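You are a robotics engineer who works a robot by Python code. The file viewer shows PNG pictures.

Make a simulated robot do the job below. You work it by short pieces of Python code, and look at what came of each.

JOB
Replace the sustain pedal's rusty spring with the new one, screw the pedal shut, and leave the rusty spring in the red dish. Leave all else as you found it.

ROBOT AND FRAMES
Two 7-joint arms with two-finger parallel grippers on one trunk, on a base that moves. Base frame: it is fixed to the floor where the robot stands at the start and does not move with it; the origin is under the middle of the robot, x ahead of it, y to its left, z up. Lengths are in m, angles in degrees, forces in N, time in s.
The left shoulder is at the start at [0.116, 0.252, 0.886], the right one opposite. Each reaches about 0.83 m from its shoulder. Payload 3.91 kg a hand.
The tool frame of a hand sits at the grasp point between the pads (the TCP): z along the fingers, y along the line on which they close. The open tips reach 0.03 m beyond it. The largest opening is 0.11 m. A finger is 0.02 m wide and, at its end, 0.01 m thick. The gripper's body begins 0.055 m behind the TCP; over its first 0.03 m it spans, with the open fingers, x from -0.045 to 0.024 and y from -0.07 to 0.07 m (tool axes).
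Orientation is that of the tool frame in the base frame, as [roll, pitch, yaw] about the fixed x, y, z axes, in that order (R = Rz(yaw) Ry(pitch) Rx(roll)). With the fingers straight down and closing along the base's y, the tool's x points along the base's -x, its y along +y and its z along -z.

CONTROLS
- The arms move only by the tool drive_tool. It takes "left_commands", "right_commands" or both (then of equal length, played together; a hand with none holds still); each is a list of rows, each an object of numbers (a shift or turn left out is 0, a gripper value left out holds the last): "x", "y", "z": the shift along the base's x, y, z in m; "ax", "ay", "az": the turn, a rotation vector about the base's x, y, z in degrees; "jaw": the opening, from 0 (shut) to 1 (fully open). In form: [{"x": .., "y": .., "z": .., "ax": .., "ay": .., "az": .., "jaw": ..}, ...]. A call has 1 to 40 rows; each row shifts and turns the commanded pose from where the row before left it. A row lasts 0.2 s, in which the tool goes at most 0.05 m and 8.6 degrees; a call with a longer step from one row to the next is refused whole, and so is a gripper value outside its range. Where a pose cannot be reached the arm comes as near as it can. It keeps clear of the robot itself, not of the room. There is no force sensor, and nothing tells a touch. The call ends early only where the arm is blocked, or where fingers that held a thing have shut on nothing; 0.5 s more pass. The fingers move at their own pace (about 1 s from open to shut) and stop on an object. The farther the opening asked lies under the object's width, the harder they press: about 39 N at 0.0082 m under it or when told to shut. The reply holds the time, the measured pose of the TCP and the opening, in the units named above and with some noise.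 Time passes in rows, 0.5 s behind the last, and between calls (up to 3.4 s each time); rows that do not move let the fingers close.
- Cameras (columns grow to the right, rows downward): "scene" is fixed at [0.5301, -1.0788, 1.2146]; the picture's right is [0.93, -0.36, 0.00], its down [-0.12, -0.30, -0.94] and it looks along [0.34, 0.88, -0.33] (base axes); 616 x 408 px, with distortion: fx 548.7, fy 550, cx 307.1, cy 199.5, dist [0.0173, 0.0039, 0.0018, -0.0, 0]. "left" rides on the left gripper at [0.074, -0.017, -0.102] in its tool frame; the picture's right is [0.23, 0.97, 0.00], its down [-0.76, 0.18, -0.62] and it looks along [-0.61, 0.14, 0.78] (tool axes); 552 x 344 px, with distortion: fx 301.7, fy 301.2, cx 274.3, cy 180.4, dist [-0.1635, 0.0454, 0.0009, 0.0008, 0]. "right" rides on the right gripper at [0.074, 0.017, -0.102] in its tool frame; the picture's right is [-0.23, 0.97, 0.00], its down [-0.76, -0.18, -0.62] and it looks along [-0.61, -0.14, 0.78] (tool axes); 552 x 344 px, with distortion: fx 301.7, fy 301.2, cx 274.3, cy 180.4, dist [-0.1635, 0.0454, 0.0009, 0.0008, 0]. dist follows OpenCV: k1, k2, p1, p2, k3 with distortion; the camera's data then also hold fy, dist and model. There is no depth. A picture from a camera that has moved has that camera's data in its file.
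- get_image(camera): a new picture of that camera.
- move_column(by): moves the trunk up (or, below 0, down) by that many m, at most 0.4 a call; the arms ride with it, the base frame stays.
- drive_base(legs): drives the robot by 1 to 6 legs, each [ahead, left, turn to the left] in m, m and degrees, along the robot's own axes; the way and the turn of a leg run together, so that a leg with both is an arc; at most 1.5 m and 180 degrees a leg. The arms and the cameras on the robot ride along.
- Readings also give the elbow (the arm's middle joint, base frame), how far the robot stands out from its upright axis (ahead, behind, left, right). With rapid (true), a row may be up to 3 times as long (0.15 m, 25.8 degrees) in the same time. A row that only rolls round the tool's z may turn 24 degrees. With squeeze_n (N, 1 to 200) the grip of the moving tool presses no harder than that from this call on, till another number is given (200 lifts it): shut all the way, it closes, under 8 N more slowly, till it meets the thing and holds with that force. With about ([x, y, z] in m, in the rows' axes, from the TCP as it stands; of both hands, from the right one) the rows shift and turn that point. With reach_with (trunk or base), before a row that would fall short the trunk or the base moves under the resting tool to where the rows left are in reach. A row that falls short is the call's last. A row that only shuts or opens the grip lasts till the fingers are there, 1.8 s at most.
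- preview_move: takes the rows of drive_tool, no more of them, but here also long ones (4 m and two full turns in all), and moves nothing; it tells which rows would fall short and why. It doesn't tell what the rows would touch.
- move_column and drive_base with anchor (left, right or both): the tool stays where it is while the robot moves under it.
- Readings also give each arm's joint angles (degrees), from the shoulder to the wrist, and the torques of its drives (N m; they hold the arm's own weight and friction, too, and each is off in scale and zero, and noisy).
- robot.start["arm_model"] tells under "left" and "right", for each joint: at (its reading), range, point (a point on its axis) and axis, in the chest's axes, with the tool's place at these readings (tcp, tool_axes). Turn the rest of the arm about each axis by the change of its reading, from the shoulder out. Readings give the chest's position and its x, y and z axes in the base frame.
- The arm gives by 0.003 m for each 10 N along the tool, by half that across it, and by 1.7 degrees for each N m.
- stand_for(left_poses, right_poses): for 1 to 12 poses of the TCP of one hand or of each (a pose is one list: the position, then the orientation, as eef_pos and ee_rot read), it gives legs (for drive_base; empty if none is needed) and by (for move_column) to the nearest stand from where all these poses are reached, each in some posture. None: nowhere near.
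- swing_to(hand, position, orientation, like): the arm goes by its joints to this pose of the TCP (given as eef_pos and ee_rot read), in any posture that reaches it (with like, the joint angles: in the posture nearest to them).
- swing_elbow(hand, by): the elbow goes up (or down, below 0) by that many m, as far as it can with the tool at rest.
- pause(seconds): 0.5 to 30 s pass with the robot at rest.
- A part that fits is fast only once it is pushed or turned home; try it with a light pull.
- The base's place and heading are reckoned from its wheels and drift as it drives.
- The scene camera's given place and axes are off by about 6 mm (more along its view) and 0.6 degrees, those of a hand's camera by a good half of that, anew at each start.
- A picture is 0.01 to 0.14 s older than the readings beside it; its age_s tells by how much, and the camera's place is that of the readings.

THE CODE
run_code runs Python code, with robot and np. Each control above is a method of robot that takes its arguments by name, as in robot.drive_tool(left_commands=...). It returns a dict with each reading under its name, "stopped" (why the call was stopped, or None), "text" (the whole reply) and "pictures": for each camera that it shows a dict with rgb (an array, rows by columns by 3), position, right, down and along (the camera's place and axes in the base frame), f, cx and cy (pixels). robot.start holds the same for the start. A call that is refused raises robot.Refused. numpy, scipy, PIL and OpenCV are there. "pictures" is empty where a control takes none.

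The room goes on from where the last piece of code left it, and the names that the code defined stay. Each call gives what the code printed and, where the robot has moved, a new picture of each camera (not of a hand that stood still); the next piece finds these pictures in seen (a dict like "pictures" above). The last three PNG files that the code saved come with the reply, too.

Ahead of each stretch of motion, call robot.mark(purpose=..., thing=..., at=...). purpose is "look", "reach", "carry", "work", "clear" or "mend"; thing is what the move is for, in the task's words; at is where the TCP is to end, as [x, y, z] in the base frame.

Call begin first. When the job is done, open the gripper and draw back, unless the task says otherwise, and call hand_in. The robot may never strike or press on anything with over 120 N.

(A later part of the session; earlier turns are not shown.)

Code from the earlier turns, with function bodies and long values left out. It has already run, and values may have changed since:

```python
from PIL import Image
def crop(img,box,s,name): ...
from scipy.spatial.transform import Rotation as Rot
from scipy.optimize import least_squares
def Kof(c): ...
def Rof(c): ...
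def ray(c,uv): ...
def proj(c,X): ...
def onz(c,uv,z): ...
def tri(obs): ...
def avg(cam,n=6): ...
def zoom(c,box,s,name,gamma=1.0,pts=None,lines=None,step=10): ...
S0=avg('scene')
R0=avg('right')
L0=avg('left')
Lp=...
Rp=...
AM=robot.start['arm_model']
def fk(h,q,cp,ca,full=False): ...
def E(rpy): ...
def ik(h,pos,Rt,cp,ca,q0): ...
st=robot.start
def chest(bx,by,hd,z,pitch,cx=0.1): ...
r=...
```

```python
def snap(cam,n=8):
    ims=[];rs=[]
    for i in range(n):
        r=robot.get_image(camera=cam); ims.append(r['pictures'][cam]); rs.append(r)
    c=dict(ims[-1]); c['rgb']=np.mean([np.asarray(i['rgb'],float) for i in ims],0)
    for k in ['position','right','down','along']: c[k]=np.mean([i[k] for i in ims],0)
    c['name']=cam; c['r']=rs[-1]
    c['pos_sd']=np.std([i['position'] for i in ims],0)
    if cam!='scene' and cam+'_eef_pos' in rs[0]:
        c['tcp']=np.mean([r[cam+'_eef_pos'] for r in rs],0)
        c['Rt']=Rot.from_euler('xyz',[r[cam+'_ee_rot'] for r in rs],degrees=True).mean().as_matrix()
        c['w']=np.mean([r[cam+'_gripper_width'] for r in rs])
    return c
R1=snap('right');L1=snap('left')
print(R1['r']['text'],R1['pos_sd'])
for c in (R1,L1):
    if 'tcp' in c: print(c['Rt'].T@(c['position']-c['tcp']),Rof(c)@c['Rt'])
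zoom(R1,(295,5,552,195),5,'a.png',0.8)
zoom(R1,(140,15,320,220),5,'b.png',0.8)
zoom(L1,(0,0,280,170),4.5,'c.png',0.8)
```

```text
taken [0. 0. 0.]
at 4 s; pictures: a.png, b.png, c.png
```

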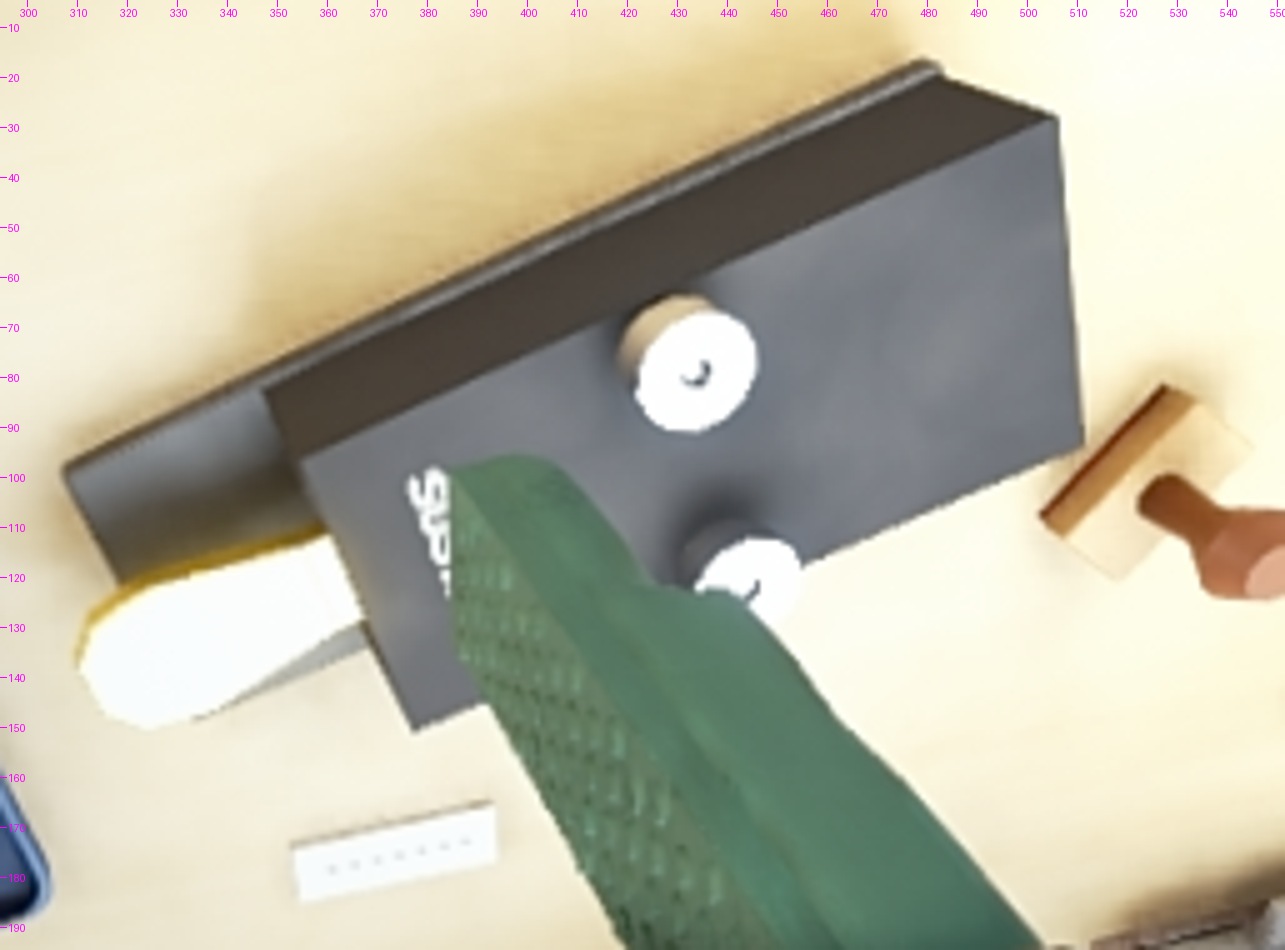

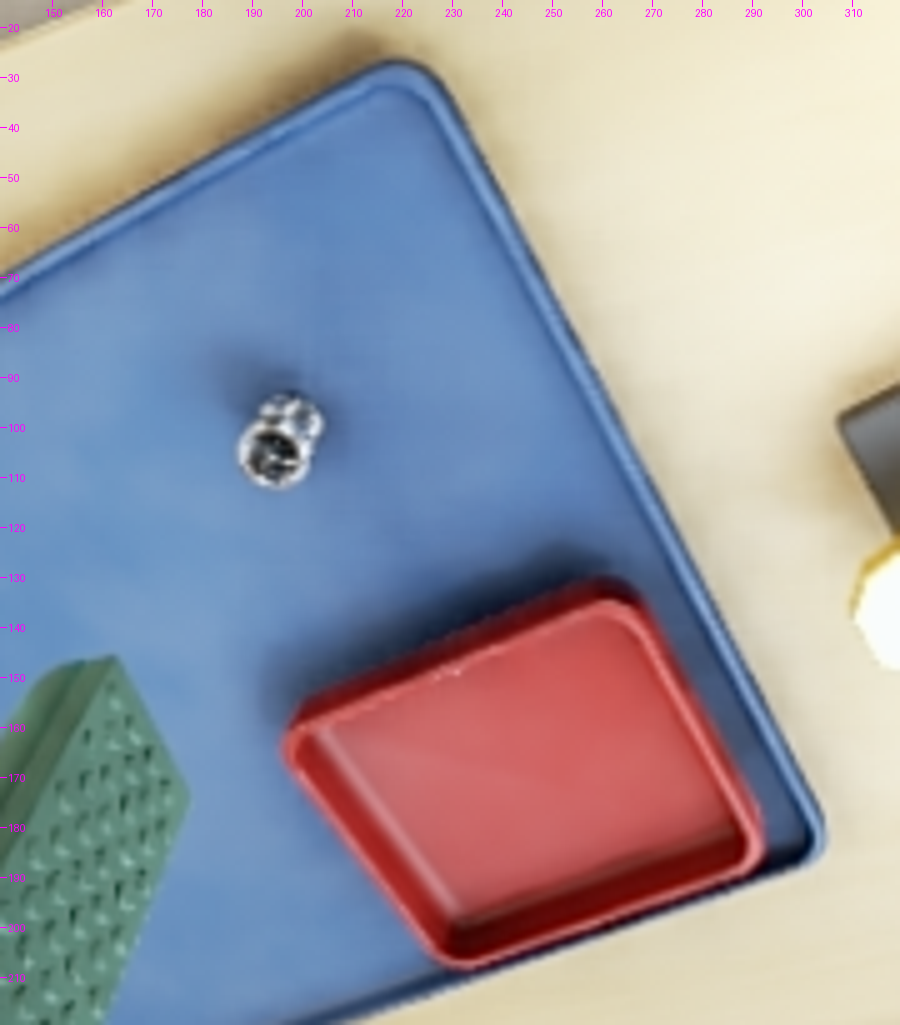

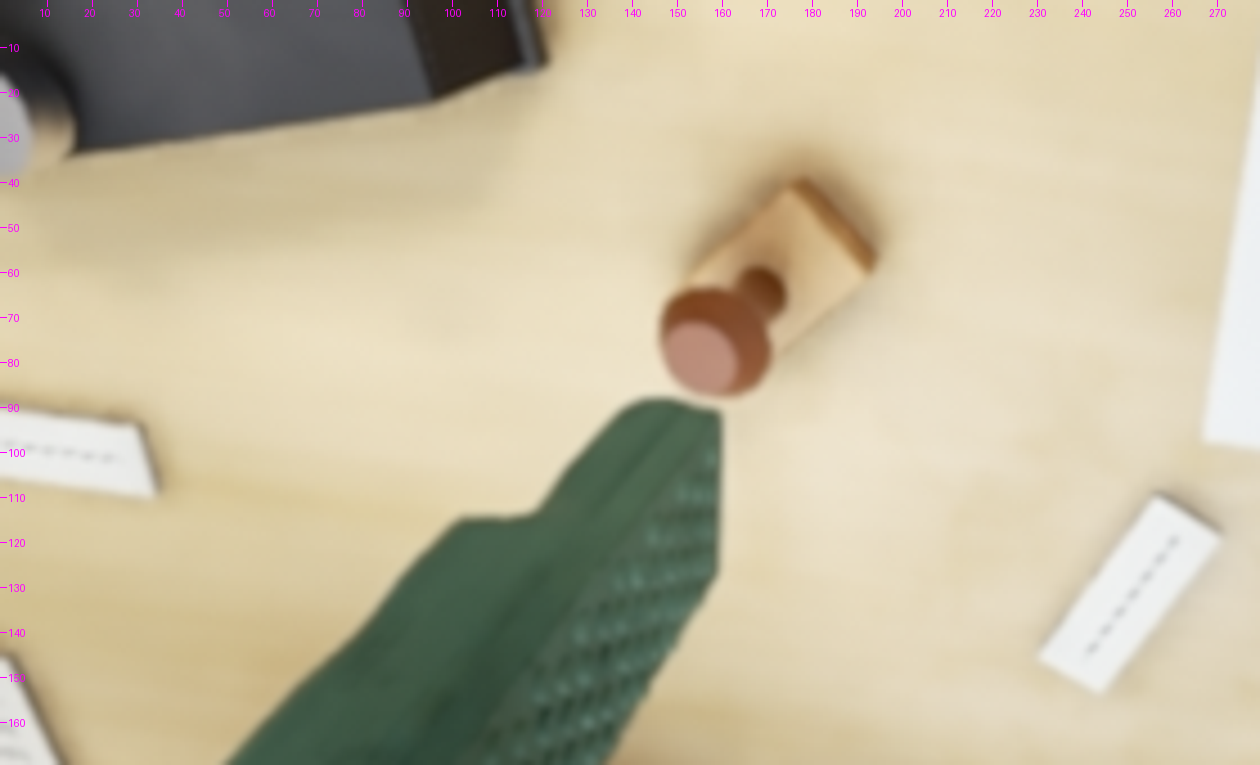

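```python
last=r
print(R1['r'].keys())
for n,uv,z in [('near nut',(433.6,78.3),.837),('far nut',(444,122),.837),('cov bn',(506,28),.824),('cov bf',(511.3,93.5),.824),('cov fn',(354.5,97),.824),('cov ff',(377,151),.824),('base fn',(307,99),.783),('spring top',(194.3,105),.802),('spring bot',(197.5,99.5),.779),('dish',(246,170),.797),('label',(393.5,177),.777),('label',(393,165.5),.777)]:
    print(n,onz(R1,uv,z))
print(tri([(R1,(511.3,93.5)),(L1,(95.5,22))]))
print(tri([(R1,(393.7,177)),(L1,(35,110))]))
print(tri([(R1,(393,165.5)),(L1,(30,94))]))
print(tri([(R1,(433.6,78.3)),(S0,(176.5,177.7))]))
print(tri([(R1,(506,28)),(S0,(155.3,177.5))]))
print(tri([(R1,(354.5,97)),(S0,(190.5,193))]))
for c,h in ((R1,'right'),(L1,'left')):
    Rt=E(last[h+'_ee_rot']);p=np.array(last[h+'_eef_pos'])
    print(h,Rt.T@(c['position']-p),Rof(c)@Rt)
    c2=robot.start['pictures'][h]; Rt=E(st[h+'_ee_rot']);p=np.array(st[h+'_eef_pos'])
    print(h,Rt.T@(c2['position']-p),Rof(c2)@Rt)
    pts=[p+Rt@[x,y,0.03] for x in(-.01,.01) for y in (-.055,.055)]
    zoom(c,(100,70,450,200),3.6,h+'.png',0.8,pts=proj(c2,pts))
```

```text
dict_keys(['stopped', 'text', 'taken', 'pictures'])
near nut [0.6905 0.1911 0.837 ]
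far nut [0.7457 0.2126 0.837 ]
cov bn [0.6461 0.2708 0.824 ]
cov bf [0.7226 0.3006 0.824 ]
cov fn [0.7093 0.1079 0.824 ]
cov ff [0.7861 0.1378 0.824 ]
base fn [0.7233 0.0569 0.783 ]
spring top [ 0.7027 -0.0802  0.802 ]
spring bot [ 0.7052 -0.0819  0.779 ]
dish [ 0.8124 -0.0377  0.797 ]
label [0.8714 0.1827 0.777 ]
label [0.8486 0.1795 0.777 ]
(array([0.7133, 0.2881, 0.8387]), [array([ 0.3, -1.6]), array([-0.6,  2. ])])
(array([0.8597, 0.1785, 0.7874]), [array([-0. , -1.5]), array([-0.6,  1.7])])
(array([0.8377, 0.1751, 0.7874]), [array([-0. , -1.5]), array([-0.6,  1.7])])
(array([0.6934, 0.1914, 0.8374]), [array([0.1, 2.6]), array([-1.1,  0.5])])
(array([0.6516, 0.2751, 0.8189]), [array([-0.5,  4. ]), array([-1.6,  0.5])])
(array([0.7115, 0.1082, 0.8234]), [array([0.1, 1.6]), array([-0.7,  0.4])])
right [ 0.0715  0.0173 -0.1012] [[-0.2279  0.9737  0.0004]
 [-0.7616 -0.178  -0.6231]
 [-0.6066 -0.1423  0.7822]]
right [ 0.0718  0.0161 -0.1022] [[-0.2275  0.9738 -0.002 ]
 [-0.7614 -0.1792 -0.6231]
 [-0.6071 -0.1402  0.7822]]
left [ 0.0729 -0.0183 -0.1029] [[ 0.2263  0.9741  0.0011]
 [-0.7612  0.1775 -0.6238]
 [-0.6078  0.1403  0.7816]]
left [ 0.0733 -0.0163 -0.104 ] [[ 0.2277  0.9737 -0.0004]
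 [-0.7616  0.1779 -0.6232]
 [-0.6068  0.1422  0.7821]]
at 4 s; pictures: right.png, left.png
```

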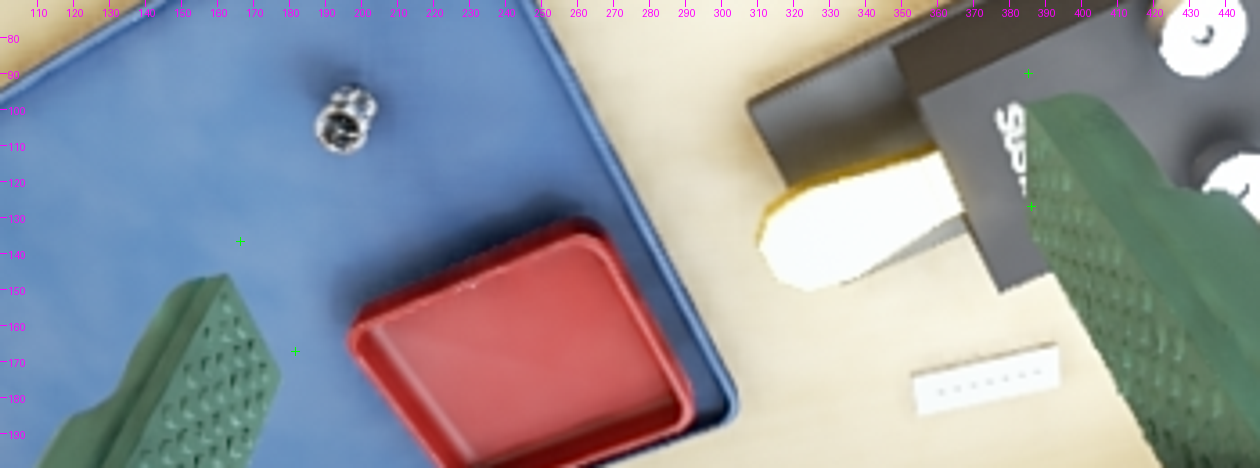

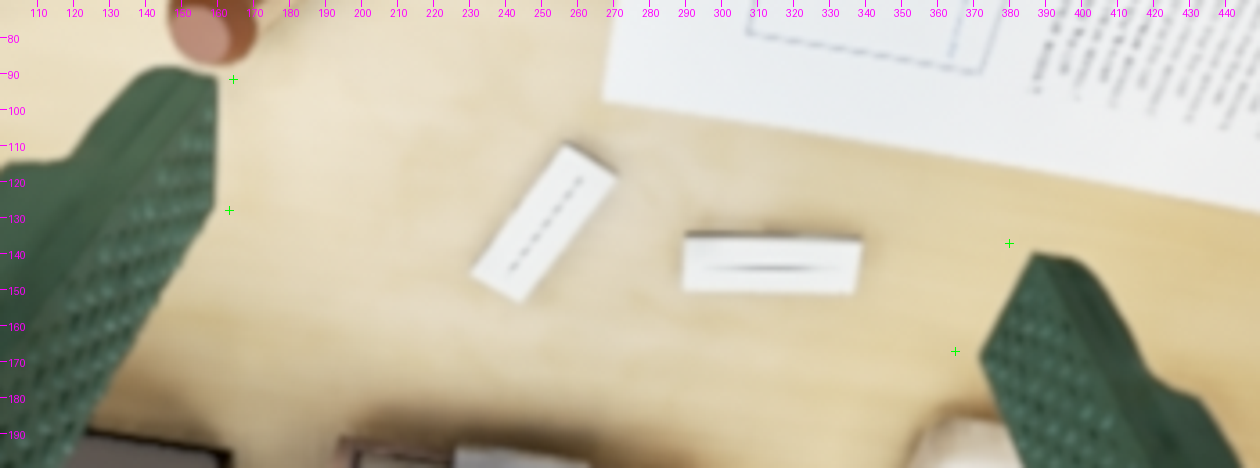

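```python
samples={'left':[],'right':[]}
for h,c,rr in (('right',R1,last),('left',L1,last),('right',st['pictures']['right'],st),('left',st['pictures']['left'],st)):
    Rt=E(rr[h+'_ee_rot']);samples[h].append((Rt.T@(c['position']-np.array(rr[h+'_eef_pos'])),Rof(c)@Rt))
cmd={h:[np.array(last[h+'_eef_pos']),E(last[h+'_ee_rot'])] for h in ('left','right')}
jawc={'left':1.0,'right':1.0}
def Rz(a): return Rot.from_euler('z',a,degrees=True).as_matrix()
def down(yaw,tilt=0): return E([180,-tilt,yaw])   # tilt>0: fingers lean toward the camera's side (camera above)
def rv(R): return np.degrees(Rot.from_matrix(R).as_rotvec())
def mkpath(h,wps,R1=None,spin=None,jaw=None,rr=(0,1),jr=(0,1),blend=0.03):
    """smooth path through waypoints; returns f(s)->(p,R,jaw)"""
    p0,R0_=cmd[h]; P=[p0]+[np.array(w,float) for w in wps]; pts=[P[0]]
    for i in range(1,len(P)-1):
        a,b,c=P[i-1],P[i],P[i+1]; la,lc=np.linalg.norm(a-b),np.linalg.norm(c-b)
        A=b+(a-b)*min(blend/la,0.5);C=b+(c-b)*min(blend/lc,0.5)
        for t in np.linspace(0,1,12): pts.append((1-t)**2*A+2*t*(1-t)*b+t*t*C)
    pts.append(P[-1]); pts=np.array(pts); d=np.r_[0,np.cumsum(np.linalg.norm(np.diff(pts,axis=0),axis=1)+1e-9)]
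    if R1 is None: R1=Rz(spin or 0)@R0_
    sp=spin or 0; rest=np.radians(rv(Rz(-sp)@R1@R0_.T)); j0=jawc[h]
    def f(s):
        p=np.array([np.interp(s*d[-1],d,pts[:,k]) for k in range(3)])
        a=np.clip((s-rr[0])/(rr[1]-rr[0]),0,1); b=np.clip((s-jr[0])/(jr[1]-jr[0]),0,1)
        return p,Rz(sp*a)@Rot.from_rotvec(rest*a).as_matrix()@R0_,(None if jaw is None else j0+(jaw-j0)*b)
    return f
def prof(n):
    w=np.minimum(np.minimum(np.arange(1,n+1),np.arange(n,0,-1))/3.,1); return np.r_[0,np.cumsum(w)/w.sum()]
def rows_of(f,n):
    S=[f(s) for s in prof(n)]; out=[]
    for a,b in zip(S[:-1],S[1:]):
        d=b[0]-a[0]; w=rv(b[1]@a[1].T); row=dict(x=d[0],y=d[1],z=d[2],ax=w[0],ay=w[1],az=w[2])
        if b[2] is not None: row['jaw']=np.clip(b[2],0,1)
        out.append({k:float(v) for k,v in row.items()})
    return out
def plan(left=None,right=None,v=0.04,w=8.4,nmin=2):
    for n in range(nmin,41):
        kw={h+'_commands':rows_of(f,n) for h,f in (('left',left),('right',right)) if f}
        if all(np.linalg.norm([r['x'],r['y'],r['z']])<=v and np.linalg.norm([r['ax'],r['ay'],r['az']])<=w for R in kw.values() for r in R): return kw
    raise ValueError('too long')
def drive(kw,show=True,**opt):
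    global last
    r=robot.drive_tool(**kw,**opt); last=r
    for h in ('left','right'):
        for row in kw.get(h+'_commands',[]):
            cmd[h][0]=cmd[h][0]+[row.get(k,0) for k in 'xyz']
            cmd[h][1]=Rot.from_rotvec(np.radians([row.get(k,0) for k in('ax','ay','az')])).as_matrix()@cmd[h][1]
            if 'jaw' in row: jawc[h]=row['jaw']
    if r['stopped']: print('STOPPED',r['stopped'],r['text'])
    for h in ('left','right'):
        if h+'_commands' in kw:
            c=r['pictures'].get(h) or robot.get_image(camera=h)['pictures'][h]
            Rt=E(r[h+'_ee_rot']);samples[h].append((Rt.T@(c['position']-np.array(r[h+'_eef_pos'])),Rof(c)@Rt))
            if show: print(h,'t',r['time'],'cmd',cmd[h][0],'read',r[h+'_eef_pos'],r[h+'_ee_rot'],'w',r[h+'_gripper_width'],'\n   q',r[h+'_joint angles'],'tq',r[h+'_joint torques'],'cam in cmd',cmd[h][1].T@(c['position']-cmd[h][0]))
    return r
ang=21.2;U=np.array([-np.sin(np.radians(ang)),np.cos(np.radians(ang)),0]);V=np.array([U[1],-U[0],0]);Z=np.array([0,0,1.])
RL=down(ang-90,70); print(RL)
rear=np.array([0.684,0.28,0.815])
fl=mkpath('left',[rear+0.045*U+0.07*Z],RL,spin=105,jaw=0.92)
fr=mkpath('right',[[0.69,0.19,0.93]],down(-69),spin=-254.2,jaw=0.42)
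kw=plan(fl,fr); print(len(kw['left_commands']))
print(robot.preview_move(**kw)['text'])
cp,ca=np.array(last['chest position']),last['chest axes']
q=last['left_joint angles']
for s in np.linspace(0,1,6):
    p,R,_=fl(s); q,e=ik('left',p,R,cp,ca,q); print(q.round(),round(e,1),fk('left',q,cp,ca,True)[2][3])
q,e=ik('left',rear,RL,cp,ca,q); print(q.round(),round(e,1),fk('left',q,cp,ca,True)[2][3])
q=last['right_joint angles']
for s in np.linspace(0,1,6):
    p,R,_=fr(s); q,e=ik('right',p,R,cp,ca,q); print(q.round(),round(e,1))
for p in ([0.69,0.19,0.855],[0.746,0.213,0.855],[0.746,0.213,0.9]):
    q,e=ik('right',np.array(p),R,cp,ca,q); print(q.round(),round(e,1))
```

```text
[[ 0.1237 -0.9323  0.3398]
 [-0.3189 -0.3616 -0.8761]
 [ 0.9397  0.     -0.342 ]]
33
every row is in reach
[ -7. 130.  56.  95. 119. -93.  37.] 0.0 [0.4222 0.5905 1.1706]
[-16. 133.  60.  90. 127. -98.  58.] 0.0 [0.4536 0.5798 1.154 ]
[-25. 130.  66.  88. 136. -96.  79.] 0.0 [0.463  0.5918 1.1161]
[-35. 122.  73.  94. 142. -84.  96.] 0.0 [0.4431 0.619  1.0718]
[-39. 113.  72. 106. 148. -60. 105.] 0.0 [0.3994 0.6455 1.0425]
[-47. 104.  69. 121. 155. -28. 102.] 0.0 [0.356  0.6613 1.0157]
[-62. 114.  74. 117. 158. -19.  92.] 0.0 [0.4051 0.6435 0.9826]
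[153.  28. -83. 106. -61. 101. -98.] 0.0
[151.  23. -85. 103. -64.  98. -46.] 0.0
[149.  18. -87.  99. -66.  96.   5.] 0.0
[147.  12. -89.  94. -69.  94.  55.] 0.0
[145.   7. -91.  88. -71.  92. 105.] 0.0
[146.   1. -97.  81. -69.  87. 153.] 0.0
[ 138.    1. -100.   84.  -76.   82.  155.] 0.0
[135.  -5. -98.  65. -78.  86. 144.] 0.0
[140.  -6. -97.  63. -73.  89. 142.] 0.0
at 4 s; pictures: scene
```

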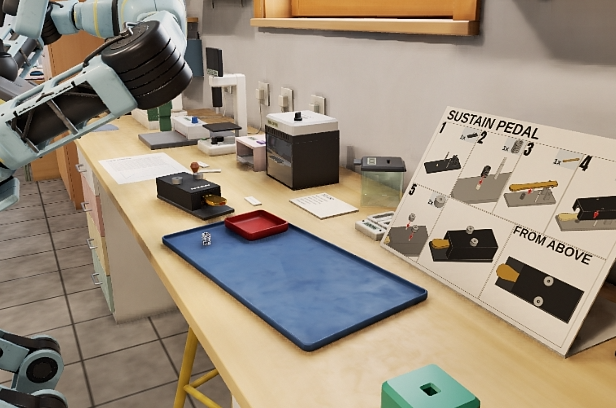

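```python
def snap(cam,n=6):
    ims=[robot.get_image(camera=cam)['pictures'][cam] for i in range(n)]
    c=dict(ims[-1]); c['rgb']=np.mean([np.asarray(i['rgb'],float) for i in ims],0); c['name']=cam
    if cam!='scene':
        c['cmd']=(cmd[cam][0].copy(),cmd[cam][1].copy()); c['read']=(np.array(last[cam+'_eef_pos']),E(last[cam+'_ee_rot'])); c['w']=last[cam+'_gripper_width']; c['q']=last[cam+'_joint angles']
    return c
robot.mark(purpose='reach',thing='sustain pedal and its first thumb nut',at=[0.69,0.19,0.93])
drive({k:v[:18] for k,v in kw.items()})
R2=snap('right');L2=snap('left')
Image.fromarray(np.vstack([R2['rgb'],L2['rgb']]).astype(np.uint8)).save('a.png')
if not last['stopped']:
    drive({k:v[18:] for k,v in kw.items()})
    R3=snap('right');L3=snap('left')
print(last['chest position'],last['left_elbow'])
```

```text
left t 8.7 cmd [0.6804 0.3804 0.9414] read [0.6797, 0.3786, 0.9434] [-179.5, -38.1, -117.2] w 0.1068 
   q [-18.0, 129.7, 50.2, 91.9, 151.1, -82.3, 83.5] tq [15.82, 4.21, 7.55, -3.75, 0.55, -0.13, 0.0] cam in cmd [ 0.0769 -0.0189 -0.1028]
right t 8.7 cmd [0.6669 0.1163 0.9792] read [0.6688, 0.1173, 0.9789] [-180.0, 0.1, 45.5] w 0.0738 
   q [153.6, 13.4, -96.5, 95.0, -62.4, 88.3, 39.3] tq [16.18, 1.84, 7.54, -3.52, 0.18, 0.01, -0.21] cam in cmd [ 0.0767  0.0215 -0.1014]
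left t 12.3 cmd [0.6677 0.322  0.885 ] read [0.6679, 0.3224, 0.8861] [179.2, -69.8, -68.0] w 0.1009 
   q [-39.0, 105.3, 61.1, 121.4, 159.2, -27.3, 99.3] tq [11.82, 2.05, 7.68, -0.05, 0.27, 0.2, 0.03] cam in cmd [ 0.0768 -0.0185 -0.1028]
right t 12.3 cmd [0.69 0.19 0.93] read [0.6921, 0.1909, 0.9292] [-179.8, 0.0, -69.1] w 0.045 
   q [156.9, -2.1, -111.1, 80.8, -54.2, 76.3, 146.5] tq [16.17, 3.95, 6.43, -4.58, 0.04, -0.01, -0.17] cam in cmd [ 0.0737  0.0143 -0.1004]
[0.2796, 0.0851, 1.0216] [0.3607, 0.659, 1.0253]
at 12 s; pictures: scene, right, left, a.png
```

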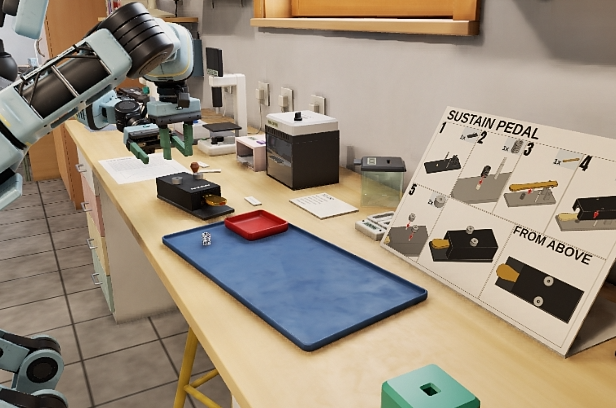

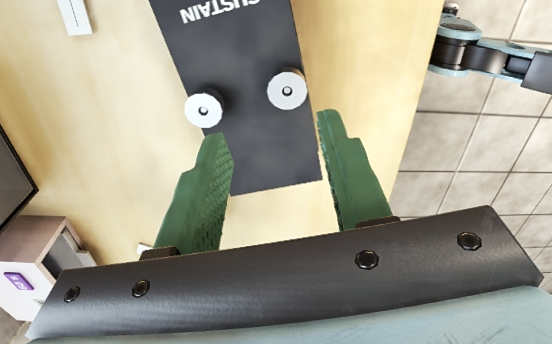

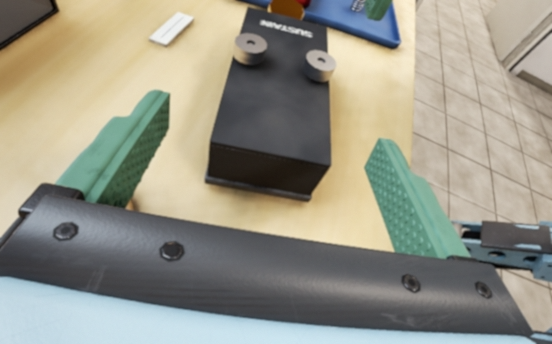

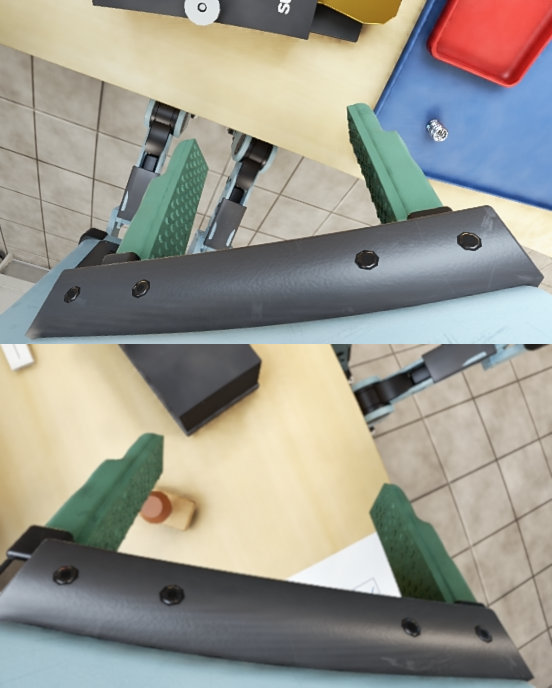

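```python
for h in samples:
    for t,M in samples[h]: print(h,t,rv(M.T@samples[h][0][1]))
zoom(R3,(140,0,380,210),5,'a.png',0.8)
zoom(L3,(130,0,410,215),4.6,'b.png',0.7)
zoom(R2,(80,0,460,190),3.6,'c.png',0.8)
```

```text
left [ 0.0729 -0.0183 -0.1029] [0. 0. 0.]
left [ 0.0733 -0.0163 -0.104 ] [-0.0733  0.0606 -0.0845]
left [ 0.0735 -0.0192 -0.1028] [-0.2263  0.16   -0.0536]
left [ 0.0756 -0.0177 -0.1024] [-0.08    0.1197 -0.0151]
right [ 0.0715  0.0173 -0.1012] [0. 0. 0.]
right [ 0.0718  0.0161 -0.1022] [-0.1346 -0.0294 -0.0204]
right [ 0.0746  0.0205 -0.1018] [-0.0268 -0.0692  0.0566]
right [ 0.0738  0.0161 -0.1013] [-0.1214  0.0404 -0.0043]
at 12 s; pictures: a.png, b.png, c.png
```

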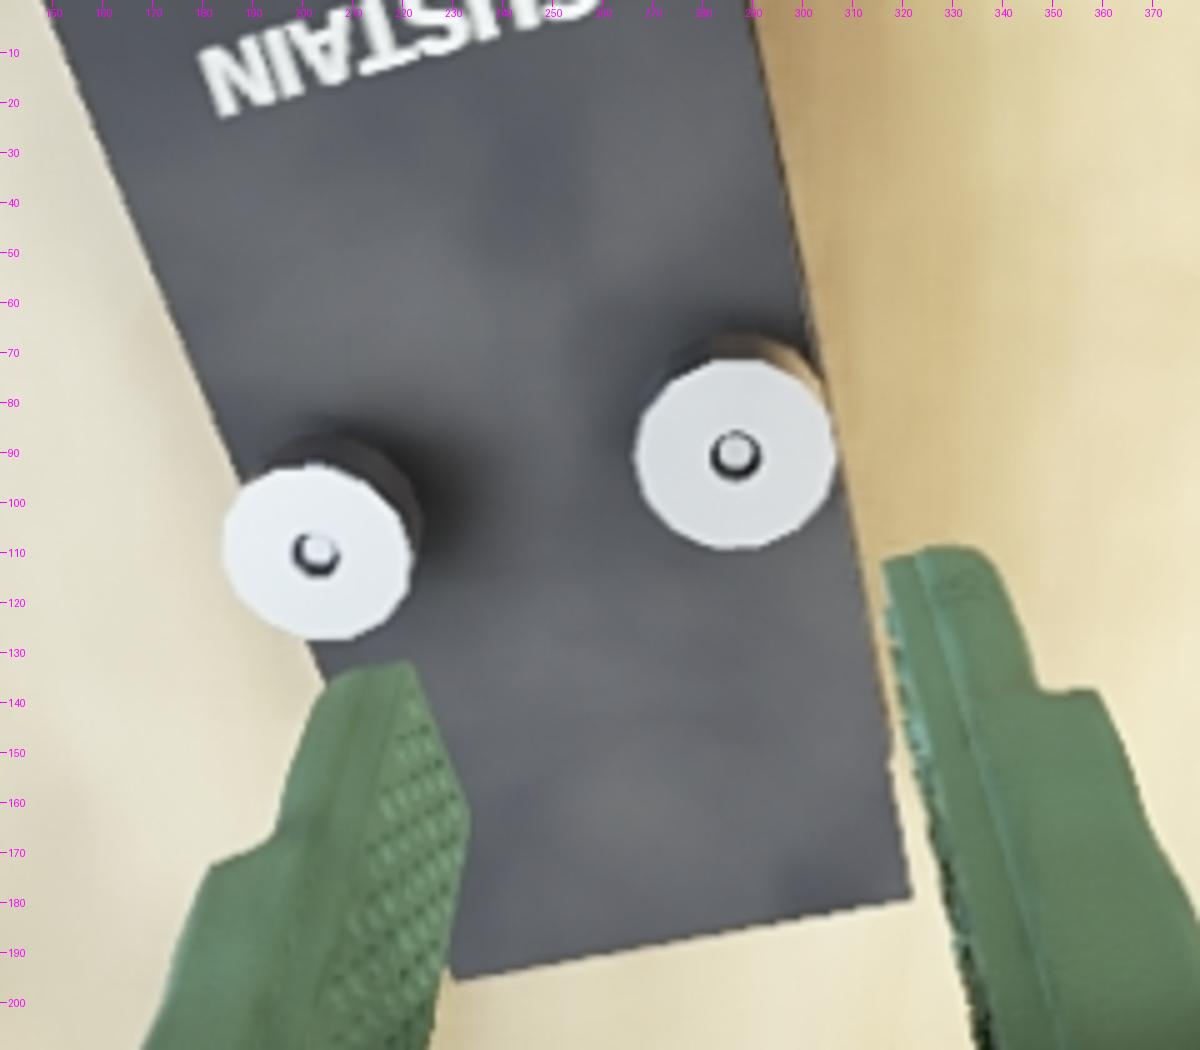

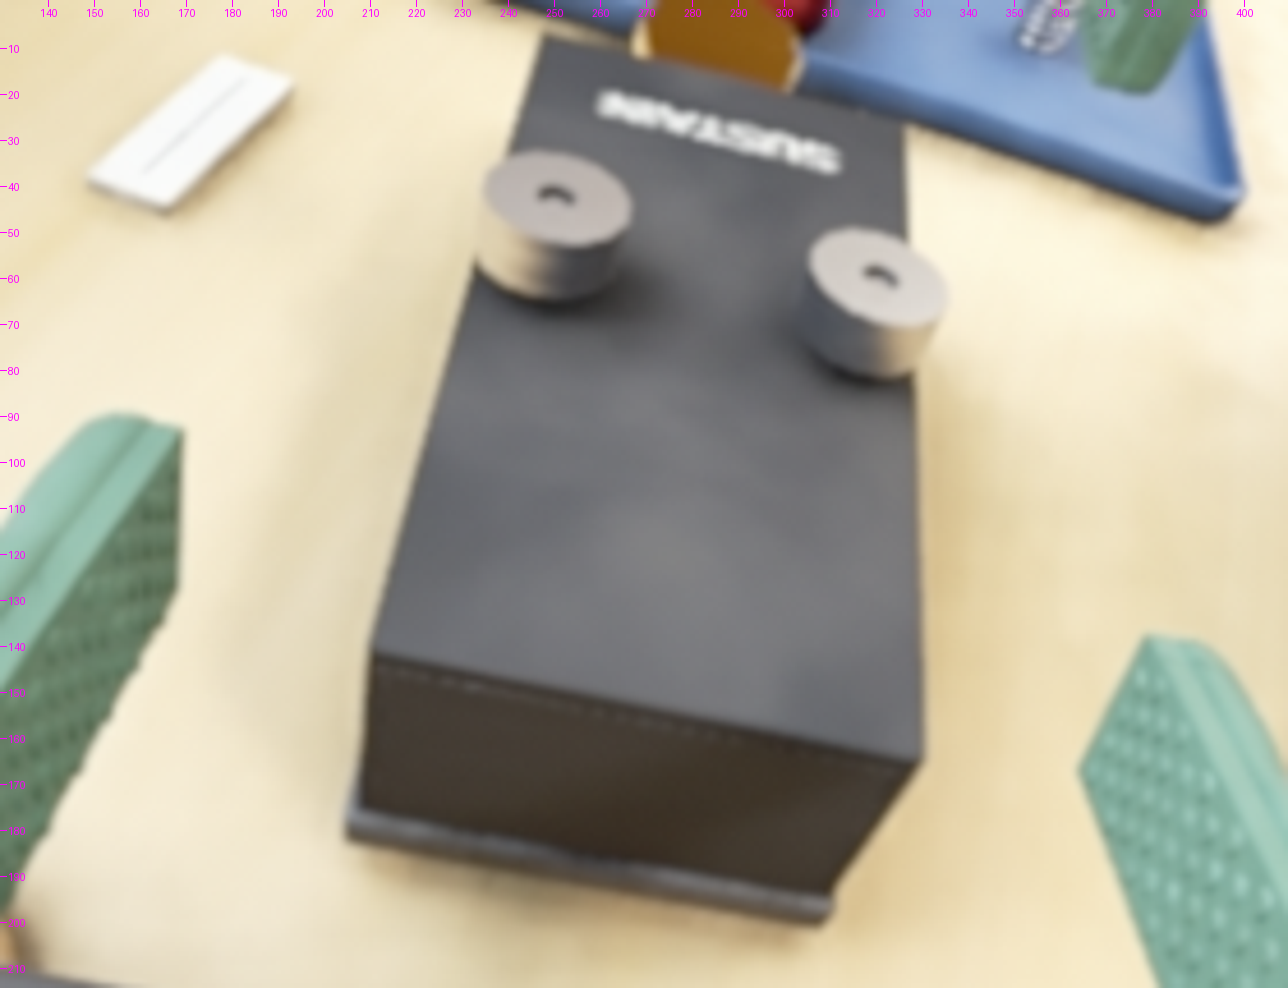

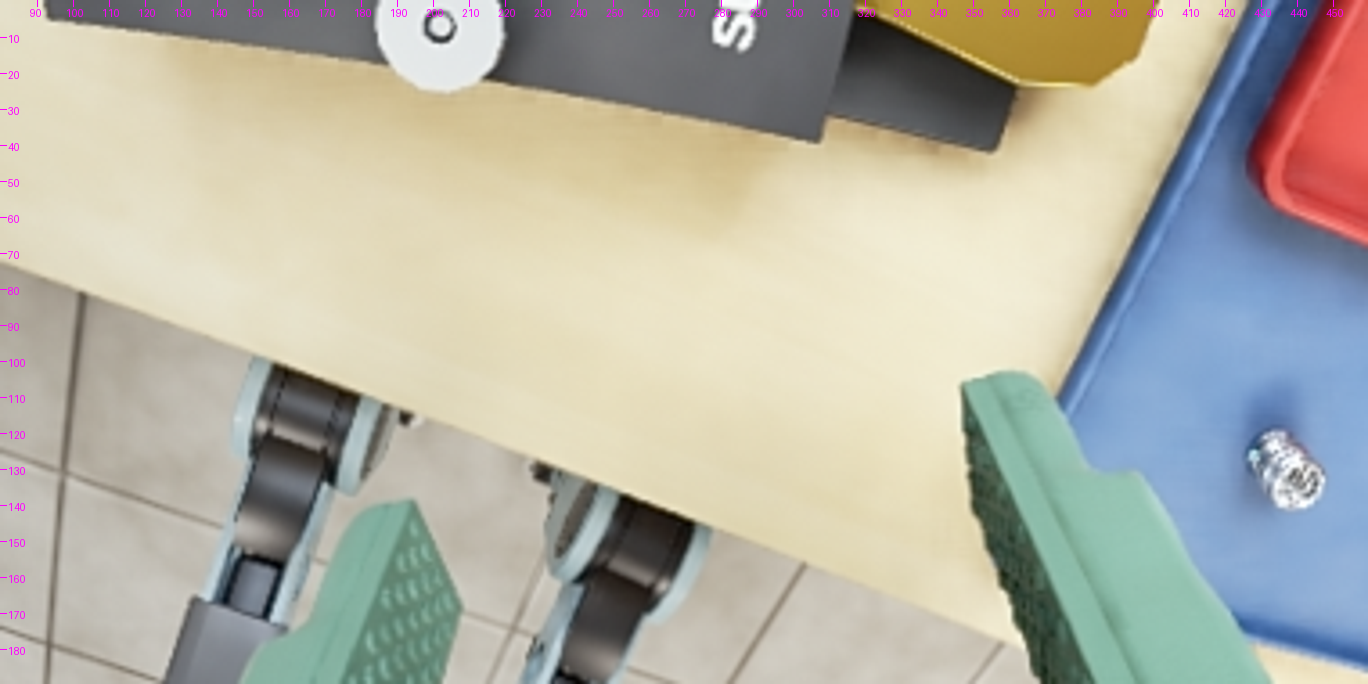

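```python
NOM={'right':(np.array([0.074,0.017,-0.102]),Rot.from_matrix([s[1] for s in samples['right']]).mean().as_matrix()),
     'left':(np.array([0.074,-0.017,-0.102]),Rot.from_matrix([s[1] for s in samples['left']]).mean().as_matrix())}
R1['cmd']=R1['read']=(np.array([0.6388,0.0268,1.0389]),E([180,0,-174.8]));R1['w']=.1098
L1['cmd']=L1['read']=(np.array([0.6958,0.4513,1.0098]),E([180,-0.1,-174.9]));L1['w']=.1098
def RV(v): return Rot.from_rotvec(np.radians(v)).as_matrix()
def mkcam(c,p,R,he):
    t,M=NOM[c['name']]; Rc=RV(he[3:6])@M@R.T
    d=dict(c); d['position']=p+R@(t+he[:3]/1000); d['right'],d['down'],d['along']=Rc
    d['f']=c['f']*(1+he[6]/100); d['fy']=c['fy']*(1+he[6]/100); return d
views={'R1':(R1,{'n1':(433.6,78.3),'bn':(506,28),'bf':(511.3,93.5),'fn':(354.5,97),'ff':(377,151),'Bfn':(307,99),'Bbn0':(479.5,16),'sp':(194.3,105),'l1':(393.7,177),'l2':(393,165.5),'l3':(352.7,174.5),'l4':(354.5,185),'fn0':(346.5,82.5)}),
 'R2':(R2,{'n1':(201.7,6.5),'fn':(307,39.3),'bn':(92.7,5),'sp':(440.3,134.3),'Bfn':(356.3,42)}),
 'R3':(R3,{'n1':(286.5,90.5),'n2':(202.7,110.2),'bn':(322,179),'bf':(230,195.7),'l1':(70,35),'l2':(92,32)}),
 'L1':(L1,{'bf':(95.5,22),'l1':(35,110),'l2':(30,94),'Bbf0':(121.5,14)}),
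 'L3':(L3,{'n1':(320.6,60.2),'n2':(250.4,42.7),'bn':(330.2,164.7),'bf':(209.8,140.5),'ff':(247.5,6),'fn':(326.3,26.5),'Bbf0':(204.5,181.3),'Bbn0':(308.5,200.5),'l1':(148,38),'l2':(165.5,44.5),'l3':(193.5,17.5),'l4':(178,11)})}
tips={'right':[(.1098,(-1,1),(384.5,98.5)),(.1098,(-1,-1),(162.5,145.3)),(.1098,(1,-1),(177.5,173.5)),(.0738,(-1,1),(346,106)),(.0738,(-1,-1),(193.7,138.3)),(.0738,(1,-1),(207.7,167.5)),(.045,(-1,1),(315.7,111.8)),(.045,(-1,-1),(221.7,131.7)),(.045,(1,-1),(233.7,162))],
 'left':[(.1098,(-1,-1),(159.8,91)),(.1098,(1,-1),(159,126.5)),(.1098,(-1,1),(386.5,139.7)),(.1098,(1,1),(371.5,168.5)),(.1009,(-1,-1),(169.5,92.7)),(.1009,(1,-1),(168,127.5)),(.1009,(-1,1),(378.5,137.3)),(.1009,(1,1),(363.7,167))]}
print(proj(mkcam(R3,np.zeros(3),np.eye(3),np.zeros(7)),[[.01,-.0225,.03],[-.01,-.0225,.03]]))
def pedal_pts(g):
    c=np.array([g[0],g[1],g[2]])/1000;a=np.radians(g[3]);u=np.array([-np.sin(a),np.cos(a),0])/1000;v=np.array([u[1],-u[0],0]);z=Z/1000
    s,hn,w,lb,lf,hc,hb,lB=g[4:12]
    return dict(n1=c-s*v+hn*z,n2=c+s*v+hn*z,bn=c-w*v+lb*u,bf=c+w*v+lb*u,fn=c-w*v-lf*u,ff=c+w*v-lf*u,fn0=c-w*v-lf*u-hc*z,Bfn=c-w*v-lB*u-hc*z,Bff=c+w*v-lB*u-hc*z,Bbn0=c-w*v+(lb+g[12])*u-hb*z,Bbf0=c+w*v+(lb+g[12])*u-hb*z)
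free0={'sp':[703,-80,802],'l1':[870,182,777],'l2':[848,179,777],'l3':[852,120,777],'l4':[875,122,777]}
def BA(verbose=True):
    x0={'g':np.array([718,202,824,21.2,29,13,41,85,85,42,50,140,2.]),'tip':np.array([10.,30,0])}
    for h in NOM: x0['he'+h]=np.zeros(7); x0['off'+h]=np.zeros(6)
    for k in views: x0['v'+k]=np.zeros(6)
    for k,v in free0.items(): x0['p'+k]=np.array(v,float)
    keys=list(x0); idx=np.cumsum([0]+[len(x0[k]) for k in keys])
    un=lambda x:{k:x[idx[i]:idx[i+1]] for i,k in enumerate(keys)}
    def f(x,rep=False):
        X=un(x); pts=pedal_pts(X['g']); pts.update({k:X['p'+k]/1000 for k in free0}); res=[]
        for k,(c,ob) in views.items():
            h=c['name'];o=X['off'+h];e=X['v'+k]
            p=c['cmd'][0]+(o[:3]+e[:3])/1000; R=RV(e[3:])@c['cmd'][1]@RV(o[3:])
            cc=mkcam(c,p,R,X['he'+h]); d=proj(cc,[pts[n] for n in ob])-np.array(list(ob.values()))
            res+=[d.ravel()/0.5,e[:3]/0.5,e[3:]/0.15,(p-c['read'][0])*1000/1.0,rv(R@c['read'][1].T)/0.1,(p+R@NOM[h][0]-c['position'])*1000/1.5]
            if rep: print(k,e.round(2),{n:tuple(v.round(1).tolist()) for n,v in zip(ob,d)})
        for h,c in (('right',R3),('left',L3)):
            cc=mkcam(c,np.zeros(3),np.eye(3),X['he'+h]);t=X['tip']/1000
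            d=proj(cc,[[-s[0]*t[0],s[1]*(w/2+t[2]),t[1]] for w,s,uv in tips[h]])-np.array([uv for w,s,uv in tips[h]])
            res+=[d.ravel()/0.7,X['he'+h]/[3,3,3,.4,.4,.4,.5]]
            if rep: print(h,'tips',d.round(1).tolist())
        res.append((X['tip']-[10,30,0])/[1.5,1,1]); res.append((X['g']-x0['g'])/50)
        return np.concatenate(res)
    s=least_squares(f,np.concatenate([x0[k] for k in keys]),loss='soft_l1',f_scale=2,diff_step=None,x_scale=1.0)
    X=un(s.x); sd=un(np.sqrt(np.diag(np.linalg.inv(s.jac.T@s.jac))))
    if verbose:
        f(s.x,True)
        for k in keys:
            if k[0]!='v': print(k,X[k].round(2),'+-',sd[k].round(1))
    return X
X=BA()
```

```text
[[225.8076 127.0145]
 [237.7683 159.3403]]
R1 [-0.26 -0.16 -0.01  0.03  0.02  0.1 ] {'n1': (-0.0, 0.1), 'bn': (-0.3, -0.8), 'bf': (-0.2, 0.2), 'fn': (-0.2, -0.8), 'ff': (-0.0, -0.1), 'Bfn': (0.5, 1.6), 'Bbn0': (0.7, 1.4), 'sp': (-0.1, 0.2), 'l1': (0.2, -0.5), 'l2': (-0.1, 0.2), 'l3': (-0.0, -0.1), 'l4': (0.0, 0.1), 'fn0': (-0.3, -0.7)}
R2 [ 0.39 -0.05 -0.07 -0.06 -0.03 -0.15] {'n1': (-0.2, 0.1), 'fn': (0.1, 0.5), 'bn': (0.2, -0.3), 'sp': (-0.2, -0.0), 'Bfn': (0.2, -0.7)}
R3 [-0.12  0.21  0.09  0.03 -0.09  0.04] {'n1': (-0.1, 0.0), 'n2': (0.1, -0.2), 'bn': (0.1, 0.2), 'bf': (0.2, 0.2), 'l1': (-0.5, 0.0), 'l2': (0.3, -0.0)}
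L1 [ 0.01 -0.05 -0.18 -0.03  0.09 -0.11] {'bf': (0.5, 0.7), 'l1': (-0.3, -0.4), 'l2': (0.1, 0.4), 'Bbf0': (-0.3, -1.1)}
L3 [-0.01  0.05  0.18  0.05  0.14  0.01] {'n1': (0.2, -0.0), 'n2': (-0.0, 0.1), 'bn': (0.6, 0.1), 'bf': (-0.7, -0.6), 'ff': (-0.3, 0.1), 'fn': (0.2, 0.1), 'Bbf0': (1.6, 0.3), 'Bbn0': (-1.1, -0.1), 'l1': (-0.1, 0.3), 'l2': (0.1, -0.1), 'l3': (-0.0, -0.0), 'l4': (0.0, 0.0)}
right tips [[-0.3, 0.0], [0.1, 0.2], [-0.1, 0.1], [0.1, -0.2], [0.8, -0.3], [-0.0, -0.1], [-0.0, 0.0], [-0.2, 0.2], [-0.5, 0.2]]
left tips [[0.0, -0.0], [0.1, -0.3], [-0.1, -0.2], [-0.2, 0.0], [-0.1, 0.0], [0.0, 0.4], [0.0, 0.3], [0.0, -0.1]]
g [710.39 195.01 834.21  21.02  27.98  14.7   39.92  87.37  80.04  44.27
  49.5  131.55   1.89] +- [0.5 0.5 0.8 0.1 0.2 0.4 0.2 0.4 0.4 1.6 0.8 0.7 0.5]
tip [ 9.36 29.63  0.77] +- [0.1 0.6 0.2]
heright [-0.21  1.65  2.   -0.14  0.14 -0.04  0.1 ] +- [0.7 0.4 1.  0.1 0.1 0.1 0.4]
offright [ 2.11  0.52 -0.54  0.07 -0.03  0.14] +- [0.6 0.6 0.5 0.1 0.1 0.1]
heleft [-2.99  0.78  3.39  0.27  0.09  0.29  0.13] +- [0.6 0.5 1.  0.2 0.1 0.1 0.4]
offleft [ 0.24  0.1   0.93 -0.03 -0.11 -0.14] +- [0.6 0.7 0.7 0.1 0.1 0.1]
psp [700.09 -78.09 803.35] +- [0.8 1.3 1.8]
pl1 [862.98 180.53 782.25] +- [1.  0.6 1.1]
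pl2 [842.35 177.05 781.8 ] +- [0.9 0.6 1.1]
pl3 [850.06 116.5  782.3 ] +- [1.  0.9 1.3]
pl4 [870.03 119.39 783.87] +- [1.1 0.9 1.3]
at 12 s; pictures: none, as the robot has not moved
```

```python
allviews=[R1,R2,R3,L1,L2,L3]
def fold(X):
    for h in NOM:
        o=X['off'+h]
        cmd[h]=[cmd[h][0]+o[:3]/1000,cmd[h][1]@RV(o[3:])]
        for c in allviews:
            if c['name']==h: c['cmd']=(c['cmd'][0]+o[:3]/1000,c['cmd'][1]@RV(o[3:]))
fold(X)
HE={h:X['he'+h] for h in NOM}
def cal(c): return mkcam(c,c['cmd'][0],c['cmd'][1],HE[c['name']])
def toolcam(c): return mkcam(c,np.zeros(3),np.eye(3),HE[c['name']])
def setped(X):
    global C,ang,U,V,PT
    g=X['g'];C=g[:3]/1000;ang=g[3];U=np.array([-np.sin(np.radians(ang)),np.cos(np.radians(ang)),0]);V=np.array([U[1],-U[0],0]);PT=pedal_pts(g)
setped(X)
def uvz(p): d=np.array(p)-C; return (np.array([d@U,d@V,d[2]])*1000).round(1)
p,e=tri([(cal(L1),(155,79)),(cal(L2),(152,165)),(cal(R1),(550,118))]);print('knob',p,uvz(p),e)
for uv in [(146,75),(150,66)]: print('knob edge',uvz(onz(cal(L1),uv,p[2]-0.01)))
for uv in [(502.5,107.5),(527,81.5)]: print('foot',uvz(onz(cal(R1),uv,0.781)))
print(PT['n1'],PT['n2'])
```

```text
knob [0.7531 0.3533 0.8371] [132.4  96.7   2.9] [array([ 2. , -0.2]), array([-1.6, -2.5]), array([0.5, 0. ])]
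knob edge [117.9  95.2  -7.1]
knob edge [124.4  86.7  -7.1]
foot [105.1  97.2 -53.2]
foot [140.9  72.8 -53.2]
[0.6843 0.185  0.8489] [0.7365 0.2051 0.8489]
at 12 s; pictures: none, as the robot has not moved
```

```python
RL=down(ang-90,70); GL=C+0.0905*U-0.012*Z
fl=mkpath('left',[GL+0.012*U+0.012*Z,GL],RL,jaw=0.87,rr=(0,.6))
fr=mkpath('right',[[PT['n1'][0],PT['n1'][1],0.886]],down(-85),jaw=0.36)
kw=plan(fl,fr,v=0.02); print(robot.preview_move(**kw)['text'])
robot.mark(purpose='reach',thing='sustain pedal cover (to steady it) and first thumb nut',at=GL.tolist())
drive(kw)
R4=snap('right');L4=snap('left');allviews+=[R4,L4]
def ov(c,box,s,name,names=None,gamma=.8,extra=[]):
    zoom(c,box,s,name,gamma,pts=proj(cal(c),[PT[n] for n in (names or PT)]+list(extra)))
ov(R4,(120,0,400,260),4,'a.png');ov(L4,(120,0,420,230),4,'b.png')
```

```text
every row is in reach
left t 13.9 cmd [0.6779 0.2795 0.8222] read [0.6772, 0.2799, 0.8225] [-179.6, -70.3, -69.2] w 0.0961 
   q [-57.8, 112.8, 70.3, 119.2, 161.7, -18.4, 89.2] tq [13.04, -0.79, 7.53, 0.78, 0.17, 0.03, 0.06] cam in cmd [ 0.0759 -0.017  -0.1026]
right t 13.9 cmd [0.6843 0.185  0.886 ] read [0.6832, 0.1864, 0.885] [-180.0, 0.0, -85.0] w 0.0393 
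   q [156.2, -2.5, -116.2, 86.0, -54.6, 68.8, 164.3] tq [16.3, 3.35, 6.53, -4.49, 0.1, -0.03, -0.19] cam in cmd [ 0.0746  0.017  -0.1003]
at 14 s; pictures: scene, right, left, a.png, b.png
```

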